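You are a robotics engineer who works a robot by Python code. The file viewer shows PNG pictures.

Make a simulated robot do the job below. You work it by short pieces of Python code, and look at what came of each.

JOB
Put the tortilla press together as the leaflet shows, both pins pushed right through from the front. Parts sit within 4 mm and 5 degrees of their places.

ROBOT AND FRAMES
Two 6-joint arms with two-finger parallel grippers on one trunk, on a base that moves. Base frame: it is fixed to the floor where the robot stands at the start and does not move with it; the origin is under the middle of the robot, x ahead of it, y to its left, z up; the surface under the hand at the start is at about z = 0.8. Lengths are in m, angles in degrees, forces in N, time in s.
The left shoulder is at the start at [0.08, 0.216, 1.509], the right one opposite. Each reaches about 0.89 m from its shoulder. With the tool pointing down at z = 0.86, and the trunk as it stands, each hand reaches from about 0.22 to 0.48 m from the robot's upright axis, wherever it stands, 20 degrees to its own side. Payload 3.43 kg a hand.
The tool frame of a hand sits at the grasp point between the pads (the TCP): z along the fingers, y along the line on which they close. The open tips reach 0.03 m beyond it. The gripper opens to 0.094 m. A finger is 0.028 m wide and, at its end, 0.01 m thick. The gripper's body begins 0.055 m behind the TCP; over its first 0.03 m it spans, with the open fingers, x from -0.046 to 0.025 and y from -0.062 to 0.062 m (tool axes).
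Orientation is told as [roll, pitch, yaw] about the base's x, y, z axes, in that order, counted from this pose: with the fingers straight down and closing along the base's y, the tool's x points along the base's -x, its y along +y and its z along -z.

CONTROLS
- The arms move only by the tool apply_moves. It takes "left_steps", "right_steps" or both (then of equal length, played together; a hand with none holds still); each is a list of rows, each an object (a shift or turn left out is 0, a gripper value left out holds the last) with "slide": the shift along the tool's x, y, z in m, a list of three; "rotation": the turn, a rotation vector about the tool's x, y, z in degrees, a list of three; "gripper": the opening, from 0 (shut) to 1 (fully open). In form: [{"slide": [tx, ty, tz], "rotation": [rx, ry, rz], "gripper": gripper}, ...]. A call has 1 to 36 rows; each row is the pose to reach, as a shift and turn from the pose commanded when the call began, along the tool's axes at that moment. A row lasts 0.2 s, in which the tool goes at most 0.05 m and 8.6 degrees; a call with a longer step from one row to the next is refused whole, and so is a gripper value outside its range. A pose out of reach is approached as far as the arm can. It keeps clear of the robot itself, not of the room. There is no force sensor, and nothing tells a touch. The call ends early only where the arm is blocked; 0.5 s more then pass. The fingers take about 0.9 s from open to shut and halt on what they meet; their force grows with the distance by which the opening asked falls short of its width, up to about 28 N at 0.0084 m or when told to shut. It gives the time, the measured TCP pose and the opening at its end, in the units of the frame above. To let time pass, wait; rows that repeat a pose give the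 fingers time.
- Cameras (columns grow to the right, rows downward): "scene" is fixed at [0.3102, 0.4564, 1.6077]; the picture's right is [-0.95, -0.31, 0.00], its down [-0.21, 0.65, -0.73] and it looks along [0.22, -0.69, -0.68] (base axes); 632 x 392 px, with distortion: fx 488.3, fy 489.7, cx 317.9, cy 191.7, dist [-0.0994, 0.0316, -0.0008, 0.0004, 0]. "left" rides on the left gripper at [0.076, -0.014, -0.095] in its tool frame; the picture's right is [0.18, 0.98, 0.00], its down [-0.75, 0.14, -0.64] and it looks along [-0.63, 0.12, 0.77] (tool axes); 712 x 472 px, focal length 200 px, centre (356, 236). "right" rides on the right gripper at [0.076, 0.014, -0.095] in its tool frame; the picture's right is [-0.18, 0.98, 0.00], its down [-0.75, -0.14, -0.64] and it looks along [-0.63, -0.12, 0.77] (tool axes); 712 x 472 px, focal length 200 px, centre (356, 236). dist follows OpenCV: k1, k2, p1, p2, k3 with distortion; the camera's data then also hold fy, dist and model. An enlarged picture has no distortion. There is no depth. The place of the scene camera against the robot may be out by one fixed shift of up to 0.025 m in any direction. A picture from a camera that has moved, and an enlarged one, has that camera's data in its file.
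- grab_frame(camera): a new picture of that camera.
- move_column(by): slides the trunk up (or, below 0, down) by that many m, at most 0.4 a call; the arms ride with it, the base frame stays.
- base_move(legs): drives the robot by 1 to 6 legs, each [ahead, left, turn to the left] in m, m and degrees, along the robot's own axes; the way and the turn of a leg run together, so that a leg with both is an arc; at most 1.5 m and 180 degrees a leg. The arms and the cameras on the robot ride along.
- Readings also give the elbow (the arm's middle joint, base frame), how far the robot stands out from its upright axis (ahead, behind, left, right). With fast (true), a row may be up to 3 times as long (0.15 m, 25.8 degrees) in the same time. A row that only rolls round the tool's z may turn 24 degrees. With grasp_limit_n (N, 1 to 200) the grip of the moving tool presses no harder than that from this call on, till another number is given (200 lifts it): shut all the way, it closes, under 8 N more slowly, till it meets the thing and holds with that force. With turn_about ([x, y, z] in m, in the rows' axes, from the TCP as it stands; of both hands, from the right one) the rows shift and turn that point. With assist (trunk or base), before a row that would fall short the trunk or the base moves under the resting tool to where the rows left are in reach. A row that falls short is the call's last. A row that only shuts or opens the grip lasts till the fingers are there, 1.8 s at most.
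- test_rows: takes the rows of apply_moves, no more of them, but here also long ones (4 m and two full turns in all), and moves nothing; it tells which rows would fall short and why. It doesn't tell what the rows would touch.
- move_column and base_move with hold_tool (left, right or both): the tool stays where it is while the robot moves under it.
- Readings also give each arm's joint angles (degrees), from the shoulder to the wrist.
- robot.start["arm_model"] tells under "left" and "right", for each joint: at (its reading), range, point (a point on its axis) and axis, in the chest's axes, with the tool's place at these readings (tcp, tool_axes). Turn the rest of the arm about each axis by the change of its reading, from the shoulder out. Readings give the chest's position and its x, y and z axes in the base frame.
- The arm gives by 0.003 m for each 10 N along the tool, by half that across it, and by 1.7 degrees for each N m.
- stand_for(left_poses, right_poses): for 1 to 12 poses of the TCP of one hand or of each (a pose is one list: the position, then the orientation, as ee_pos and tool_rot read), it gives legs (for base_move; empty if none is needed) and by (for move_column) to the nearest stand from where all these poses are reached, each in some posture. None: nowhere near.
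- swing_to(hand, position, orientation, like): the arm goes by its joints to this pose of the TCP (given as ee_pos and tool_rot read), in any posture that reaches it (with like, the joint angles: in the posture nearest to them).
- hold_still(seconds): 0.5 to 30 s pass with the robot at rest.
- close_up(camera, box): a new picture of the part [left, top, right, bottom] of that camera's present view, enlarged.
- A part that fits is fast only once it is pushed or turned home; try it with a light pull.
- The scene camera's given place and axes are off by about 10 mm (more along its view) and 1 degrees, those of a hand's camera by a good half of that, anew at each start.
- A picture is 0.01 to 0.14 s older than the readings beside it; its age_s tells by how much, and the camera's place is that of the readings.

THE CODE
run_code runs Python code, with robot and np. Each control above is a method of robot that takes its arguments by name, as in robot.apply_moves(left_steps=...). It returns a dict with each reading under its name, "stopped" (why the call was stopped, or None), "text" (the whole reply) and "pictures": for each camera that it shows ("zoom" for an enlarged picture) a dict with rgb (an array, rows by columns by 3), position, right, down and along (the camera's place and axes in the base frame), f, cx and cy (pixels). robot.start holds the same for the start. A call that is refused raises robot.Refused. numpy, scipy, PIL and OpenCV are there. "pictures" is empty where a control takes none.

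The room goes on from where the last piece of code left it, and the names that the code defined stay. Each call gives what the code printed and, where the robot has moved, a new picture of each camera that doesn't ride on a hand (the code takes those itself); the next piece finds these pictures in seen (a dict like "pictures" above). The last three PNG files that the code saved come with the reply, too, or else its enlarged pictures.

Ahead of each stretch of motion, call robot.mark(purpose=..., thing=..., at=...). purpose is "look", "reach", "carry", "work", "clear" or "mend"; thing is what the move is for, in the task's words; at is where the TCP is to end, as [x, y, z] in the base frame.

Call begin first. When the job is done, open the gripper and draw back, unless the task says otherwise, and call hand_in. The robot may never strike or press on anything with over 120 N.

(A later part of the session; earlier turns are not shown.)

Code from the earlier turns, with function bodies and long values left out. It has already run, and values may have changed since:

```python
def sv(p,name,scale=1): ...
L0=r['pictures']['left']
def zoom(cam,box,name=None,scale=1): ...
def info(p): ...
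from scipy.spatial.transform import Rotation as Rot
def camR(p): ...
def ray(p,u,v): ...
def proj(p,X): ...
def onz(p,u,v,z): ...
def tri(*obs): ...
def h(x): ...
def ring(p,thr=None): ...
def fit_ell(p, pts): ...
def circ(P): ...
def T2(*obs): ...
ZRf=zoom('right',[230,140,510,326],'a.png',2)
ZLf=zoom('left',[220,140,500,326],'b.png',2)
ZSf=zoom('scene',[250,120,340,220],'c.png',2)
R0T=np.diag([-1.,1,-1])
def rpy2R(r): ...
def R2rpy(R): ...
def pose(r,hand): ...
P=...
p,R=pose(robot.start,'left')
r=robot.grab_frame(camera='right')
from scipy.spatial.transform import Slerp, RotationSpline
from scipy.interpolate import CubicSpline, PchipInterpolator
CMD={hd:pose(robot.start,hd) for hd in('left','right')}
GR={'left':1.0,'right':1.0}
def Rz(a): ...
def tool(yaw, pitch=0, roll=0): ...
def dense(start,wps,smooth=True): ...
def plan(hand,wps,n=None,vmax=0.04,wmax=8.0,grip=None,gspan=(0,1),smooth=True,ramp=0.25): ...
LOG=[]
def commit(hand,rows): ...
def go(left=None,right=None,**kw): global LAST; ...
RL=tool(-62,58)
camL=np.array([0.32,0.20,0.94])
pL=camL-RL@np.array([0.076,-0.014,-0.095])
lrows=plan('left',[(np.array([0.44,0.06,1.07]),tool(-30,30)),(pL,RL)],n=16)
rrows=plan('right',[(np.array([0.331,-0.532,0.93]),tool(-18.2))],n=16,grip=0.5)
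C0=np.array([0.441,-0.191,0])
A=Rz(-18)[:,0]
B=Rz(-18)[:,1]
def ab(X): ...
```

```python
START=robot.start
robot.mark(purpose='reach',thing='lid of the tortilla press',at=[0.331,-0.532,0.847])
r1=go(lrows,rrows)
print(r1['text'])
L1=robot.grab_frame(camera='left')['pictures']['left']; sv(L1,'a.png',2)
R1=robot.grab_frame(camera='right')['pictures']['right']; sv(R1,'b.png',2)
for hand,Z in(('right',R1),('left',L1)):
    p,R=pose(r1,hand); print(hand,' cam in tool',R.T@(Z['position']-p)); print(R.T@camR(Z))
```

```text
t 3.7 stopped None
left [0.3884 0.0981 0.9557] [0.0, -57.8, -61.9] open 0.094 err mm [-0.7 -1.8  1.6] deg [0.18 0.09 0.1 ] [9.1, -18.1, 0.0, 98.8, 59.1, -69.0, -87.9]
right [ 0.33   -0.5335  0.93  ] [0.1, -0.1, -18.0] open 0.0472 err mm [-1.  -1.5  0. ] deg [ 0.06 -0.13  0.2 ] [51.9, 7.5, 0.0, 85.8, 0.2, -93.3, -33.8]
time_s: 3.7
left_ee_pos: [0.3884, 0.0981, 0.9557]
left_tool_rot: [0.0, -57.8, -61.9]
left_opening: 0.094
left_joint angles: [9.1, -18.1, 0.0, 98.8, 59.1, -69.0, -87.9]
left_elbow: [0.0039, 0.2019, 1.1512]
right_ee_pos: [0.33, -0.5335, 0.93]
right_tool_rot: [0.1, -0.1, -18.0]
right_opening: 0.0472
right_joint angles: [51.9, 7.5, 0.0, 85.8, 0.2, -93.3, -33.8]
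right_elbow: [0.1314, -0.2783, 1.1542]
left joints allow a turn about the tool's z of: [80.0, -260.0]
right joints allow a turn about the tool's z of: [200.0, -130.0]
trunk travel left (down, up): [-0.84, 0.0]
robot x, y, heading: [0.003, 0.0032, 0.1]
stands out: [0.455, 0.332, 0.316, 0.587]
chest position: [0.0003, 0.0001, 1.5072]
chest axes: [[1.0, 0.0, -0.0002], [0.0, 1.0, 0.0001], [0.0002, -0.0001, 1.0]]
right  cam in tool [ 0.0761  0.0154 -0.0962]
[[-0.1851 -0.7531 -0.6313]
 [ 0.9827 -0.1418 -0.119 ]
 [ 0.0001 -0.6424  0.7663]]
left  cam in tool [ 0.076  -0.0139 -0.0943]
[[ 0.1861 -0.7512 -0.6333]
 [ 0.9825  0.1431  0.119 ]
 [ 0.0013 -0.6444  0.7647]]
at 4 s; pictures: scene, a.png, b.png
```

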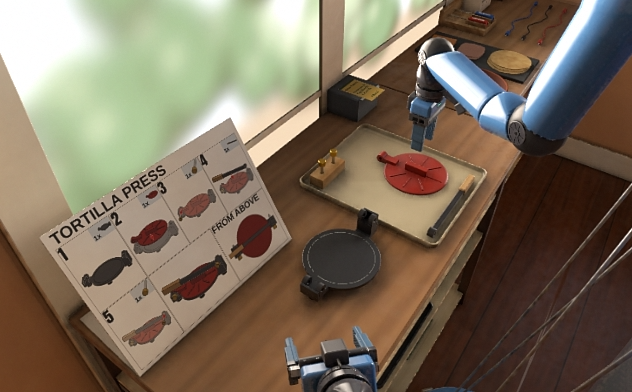

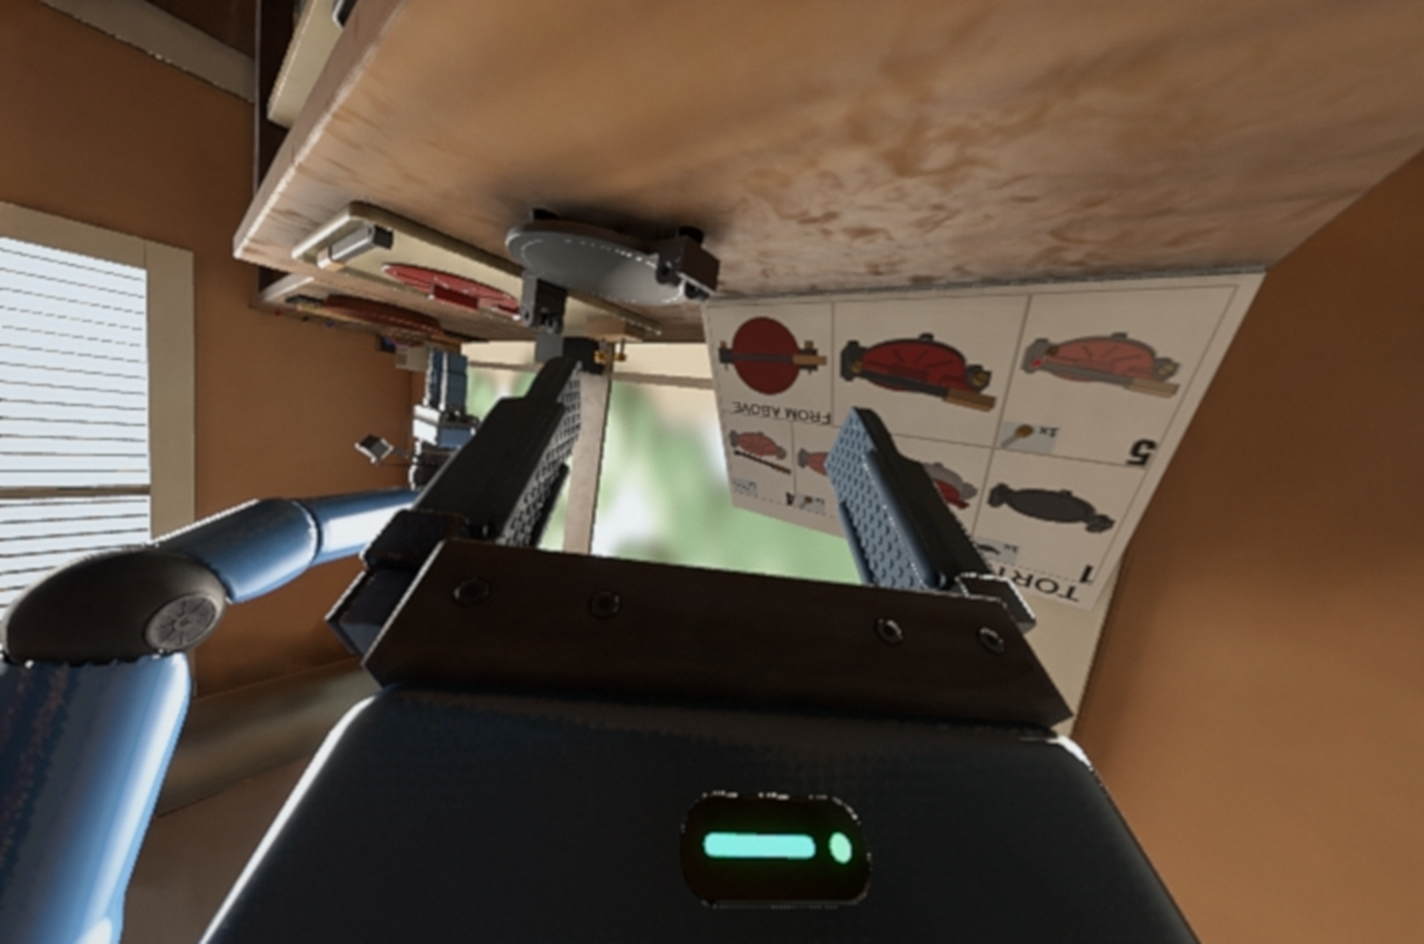

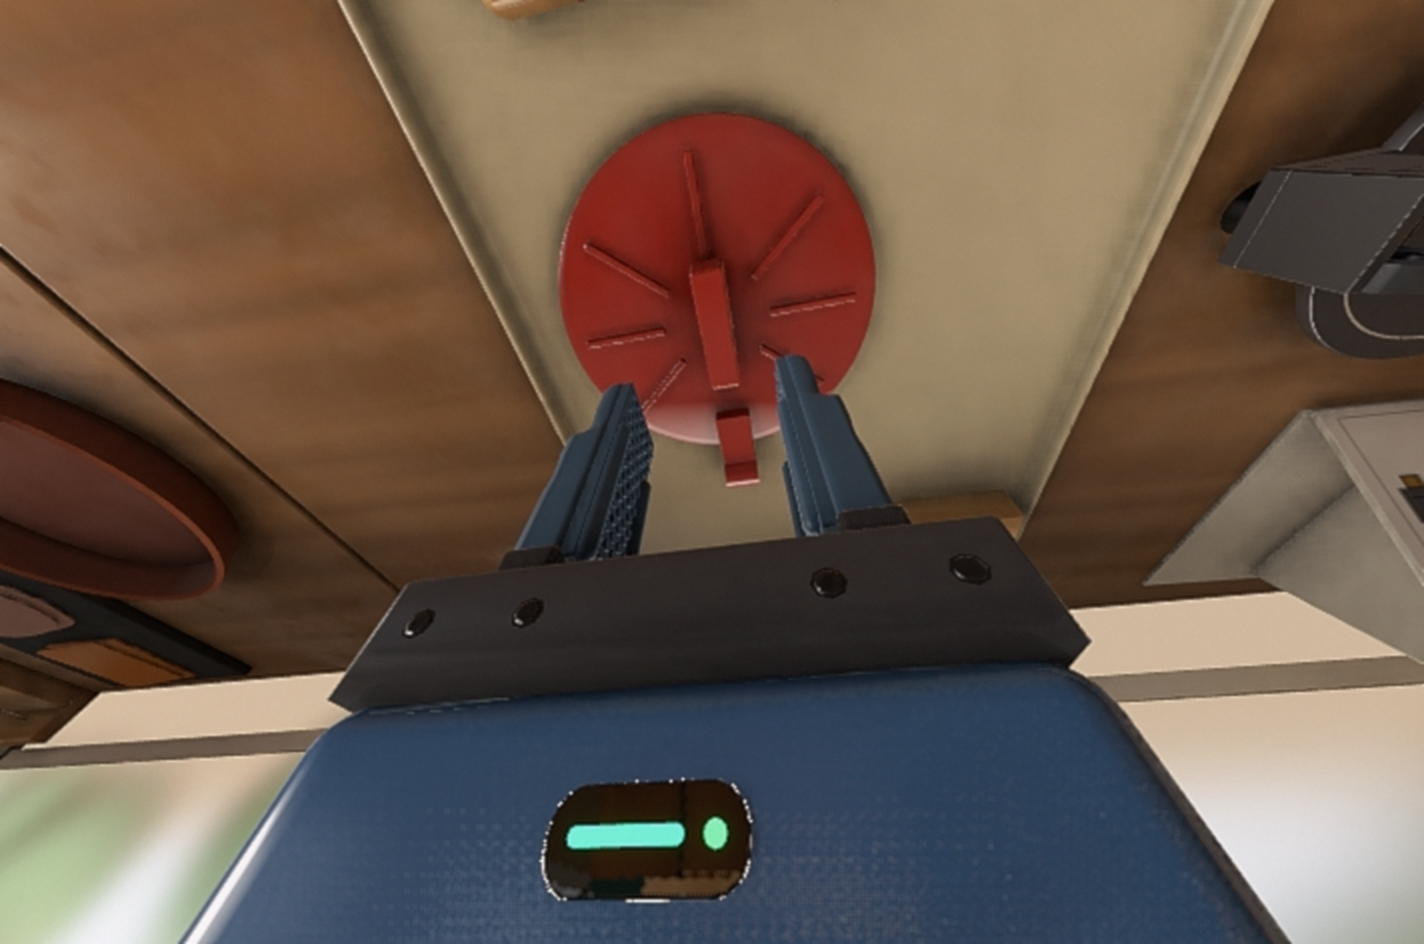

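```python
ZR5=zoom('right',[270,50,450,250],'a.png',2)
ZS8=zoom('scene',[370,140,455,200],'b.png',2)
ZL4=zoom('left',[140,90,270,176],'c.png',2)
```

```text
at 4 s; pictures: a.png, b.png, c.png
```

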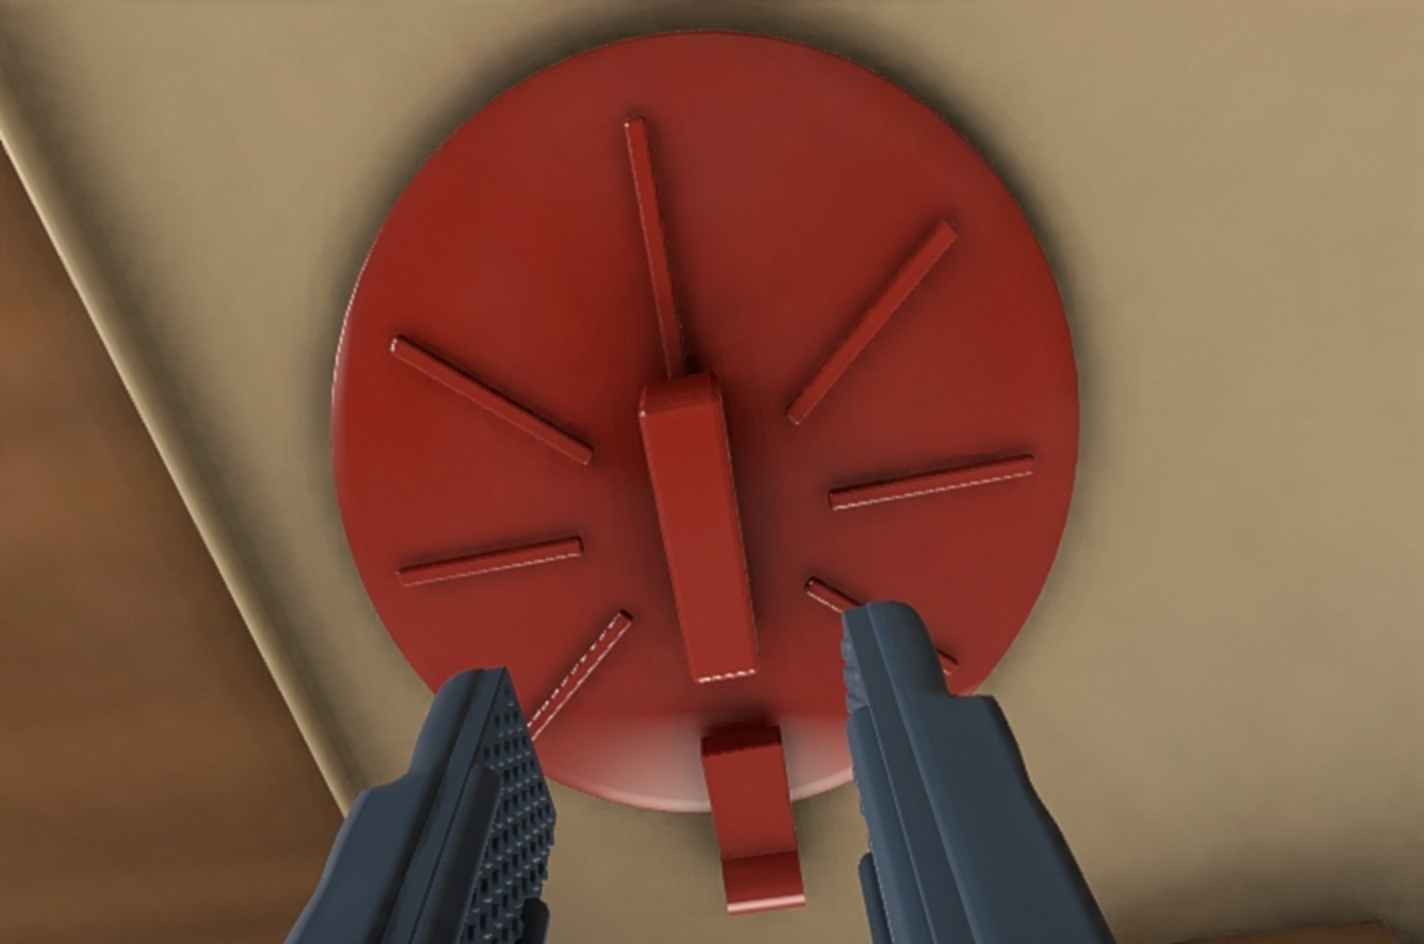

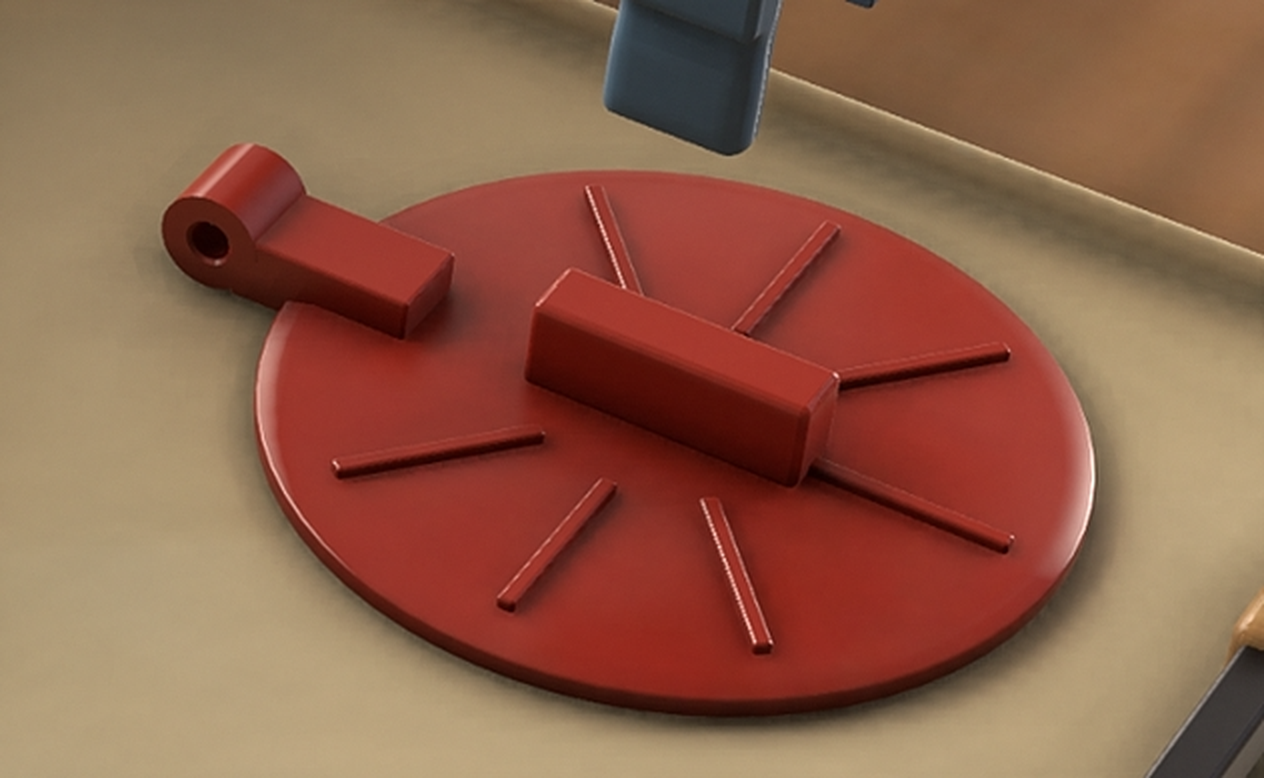

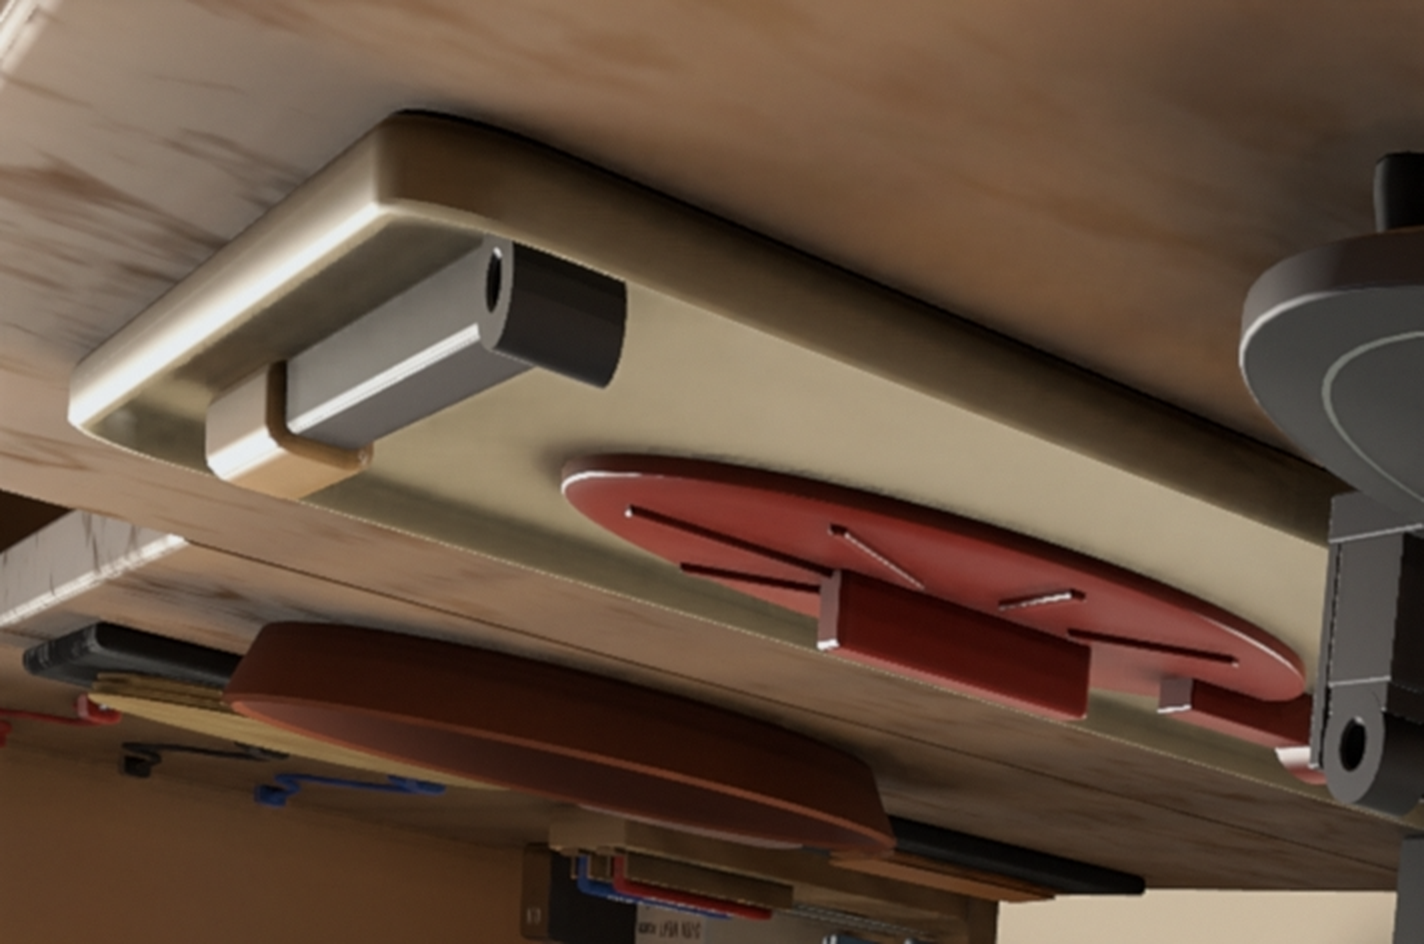

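```python
ZL5=zoom('left',[250,95,368,173],'a.png',2)
ZS9=zoom('scene',[340,200,400,245],'b.png',2)
ZS10=zoom('scene',[405,170,490,245],'c.png',2)
```

```text
at 4 s; pictures: a.png, b.png, c.png
```

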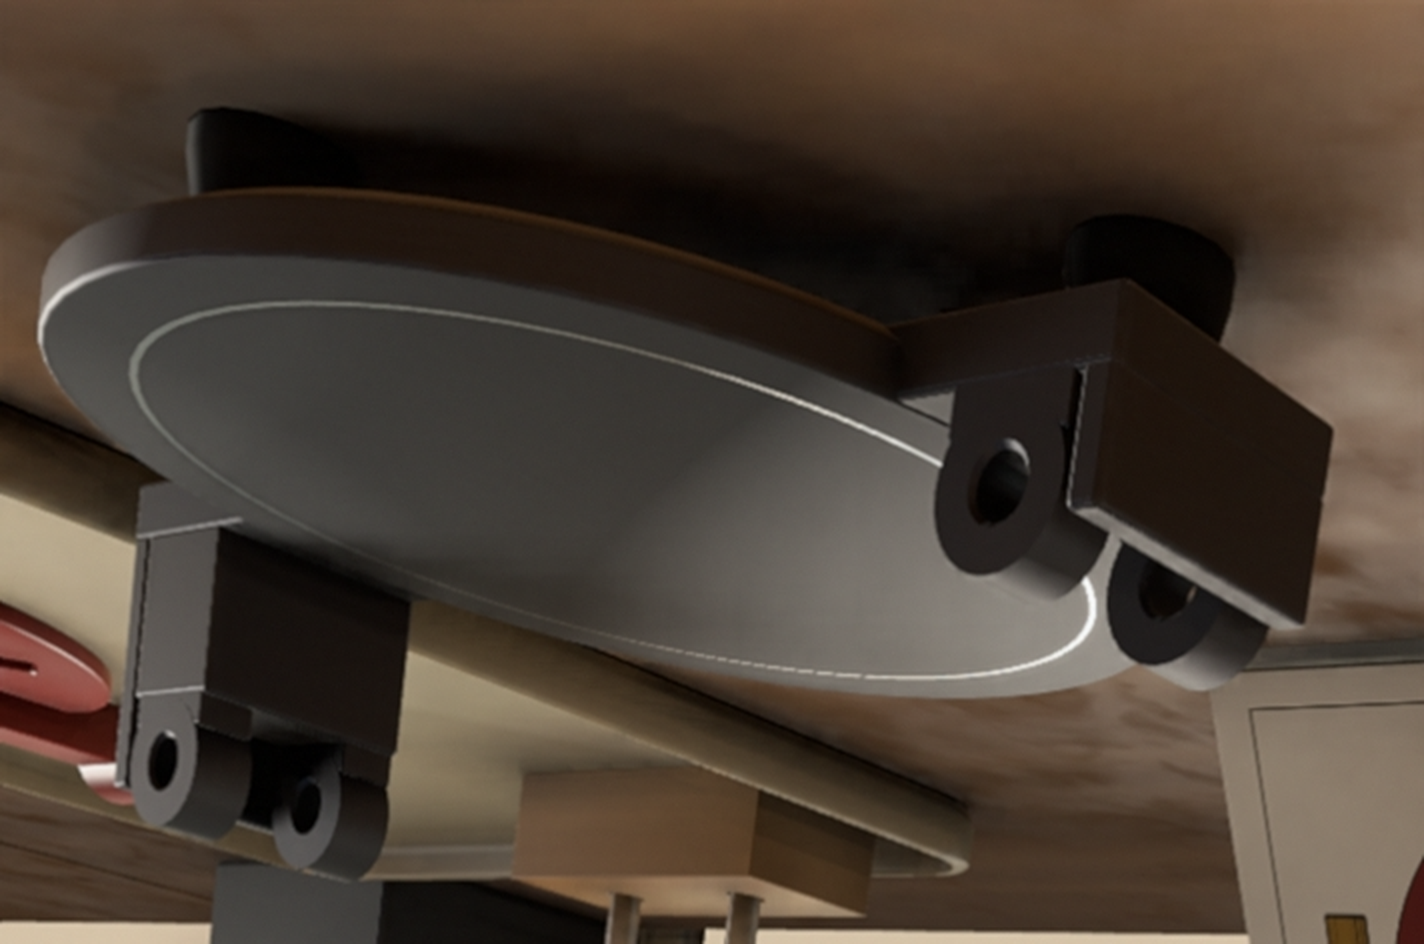

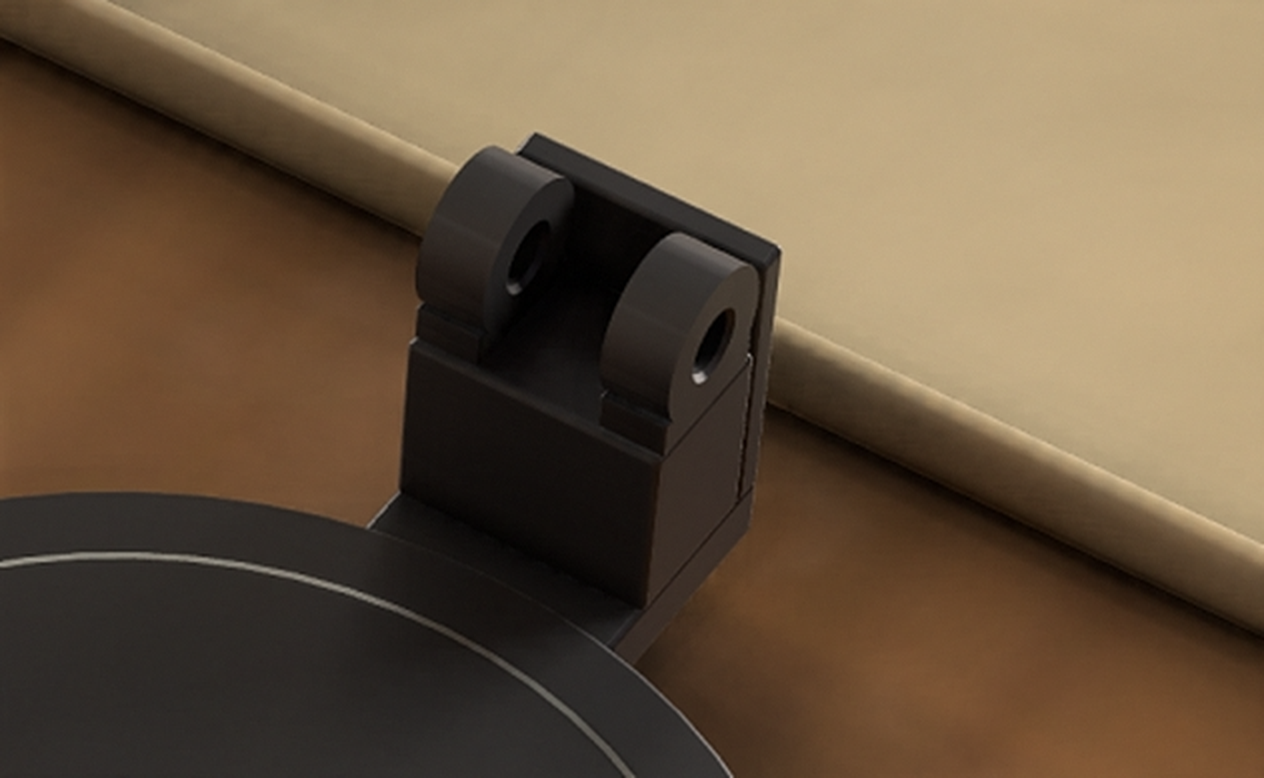

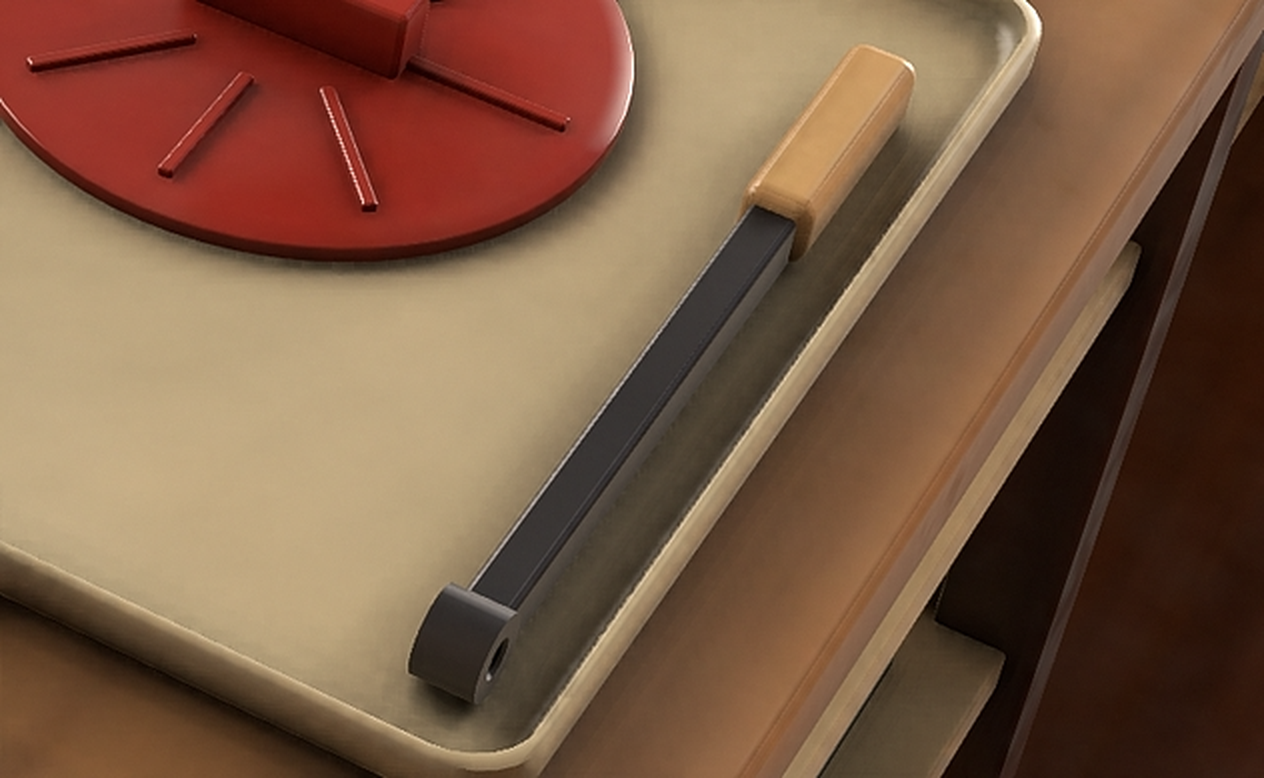

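```python
ZL6=zoom('left',[345,120,560,262],'a.png',2)
ZL7=zoom('left',[200,130,325,213],'b.png',2)
ZS11=zoom('scene',[298,142,358,197],'c.png',2)
```

```text
at 4 s; pictures: a.png, b.png, c.png
```

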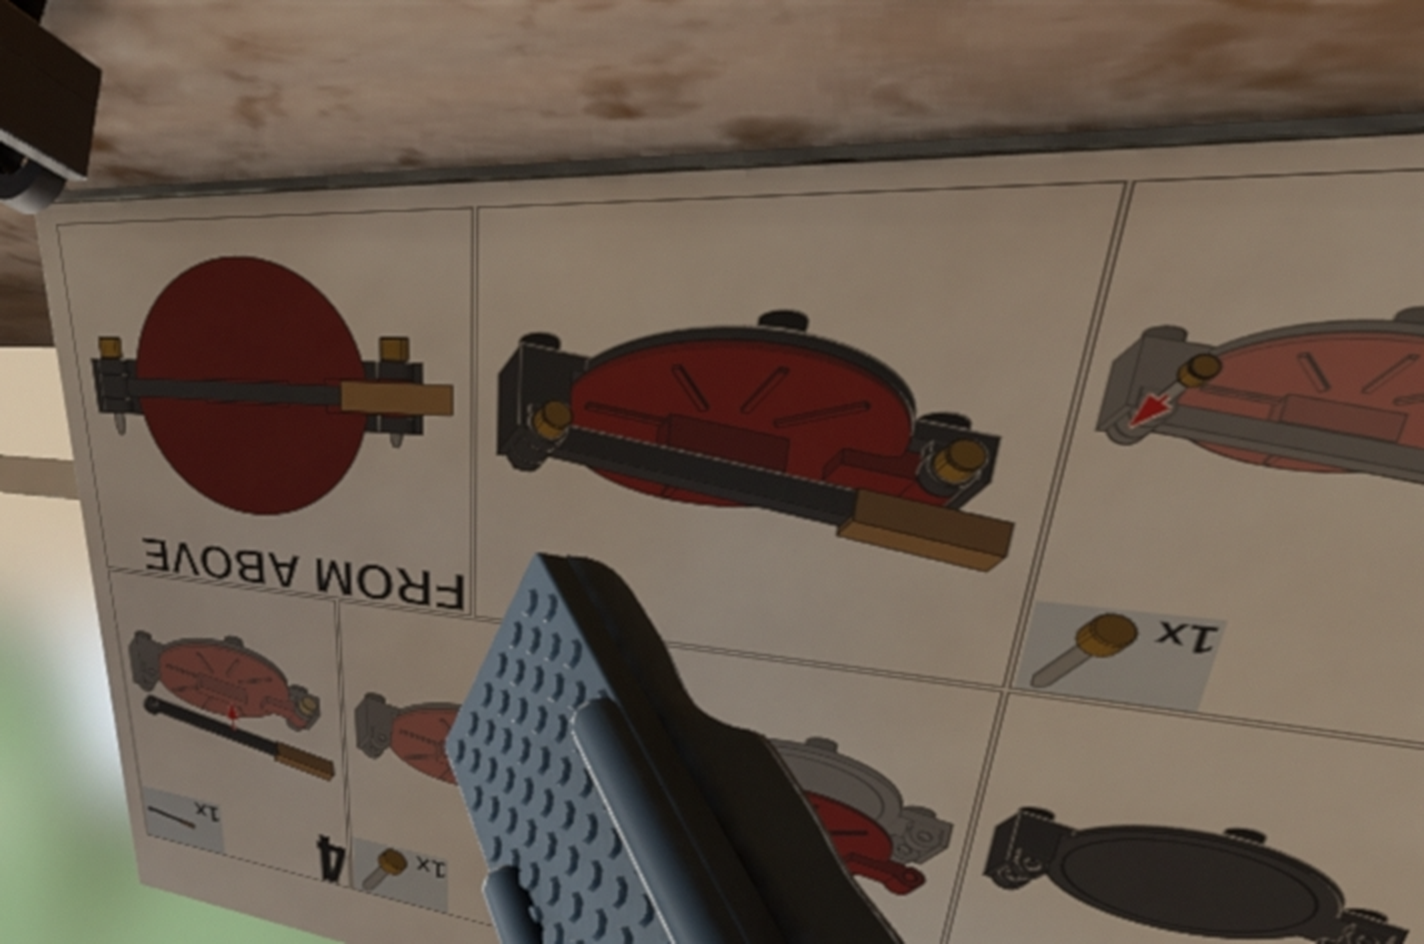

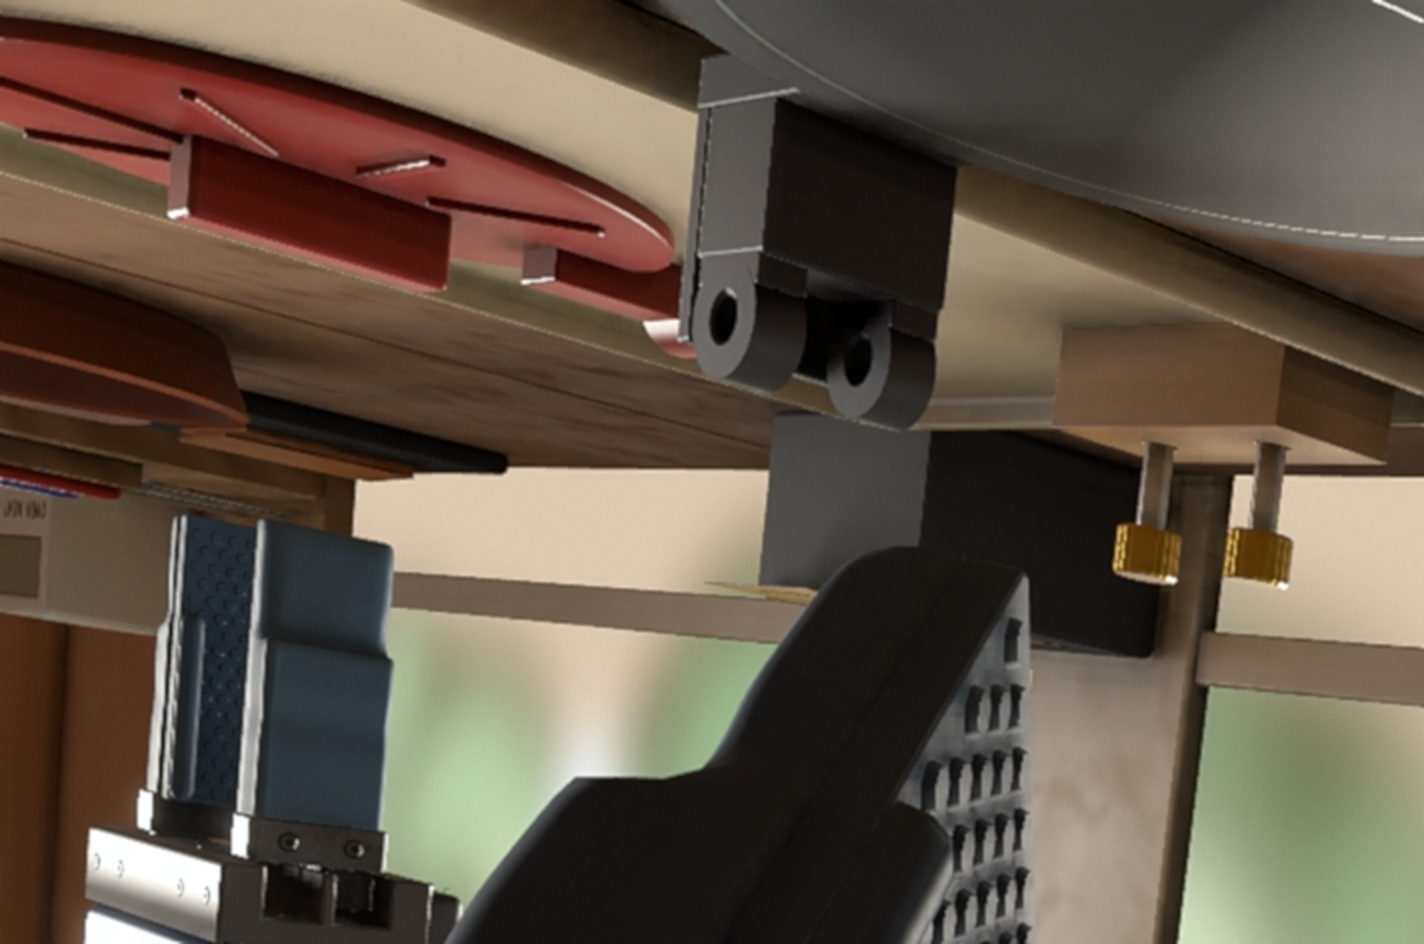

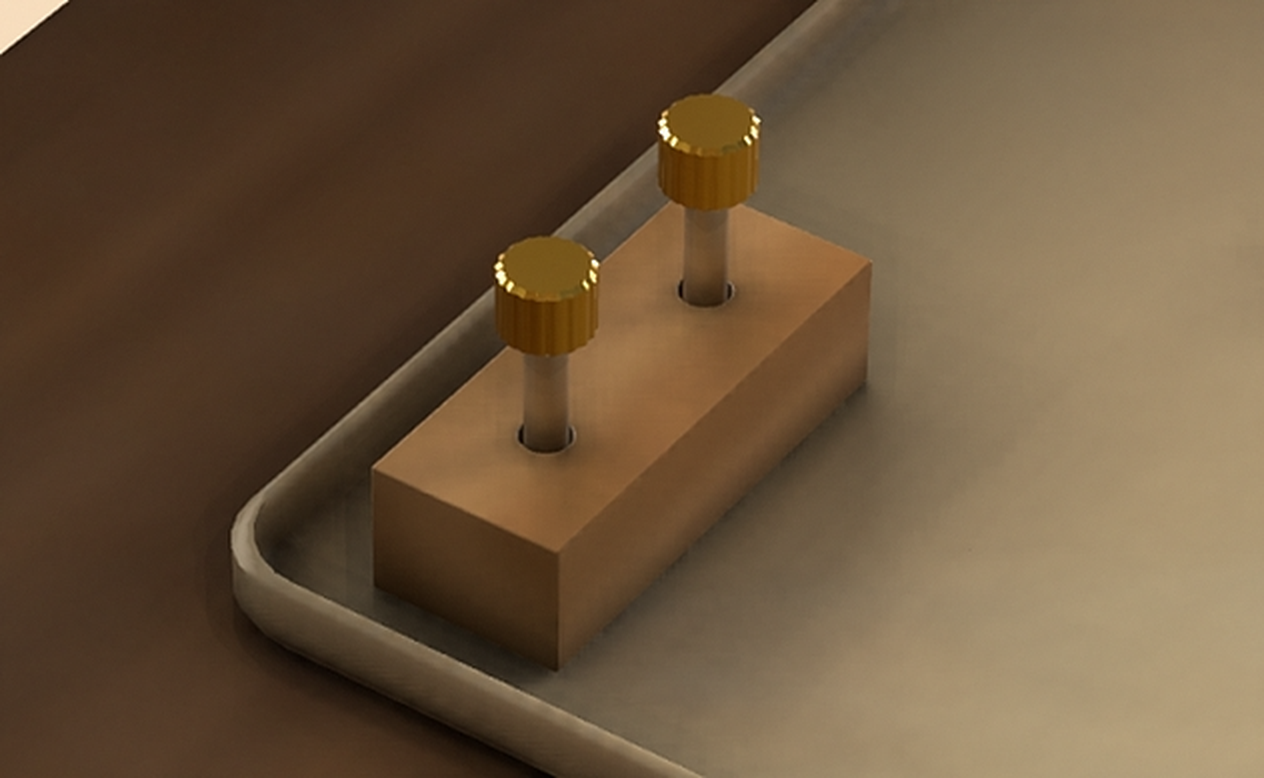

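```python
ZS12=zoom('scene',[395,100,460,160],'a.png',2)
ZS13=zoom('scene',[275,315,385,385],'b.png',2)
ZR6=zoom('right',[470,60,712,280],'c.png',2)
ZR7=zoom('right',[285,165,410,248])
ZR8=zoom('right',[220,0,340,80])
```

```text
at 4 s; pictures: a.png, b.png, c.png
```

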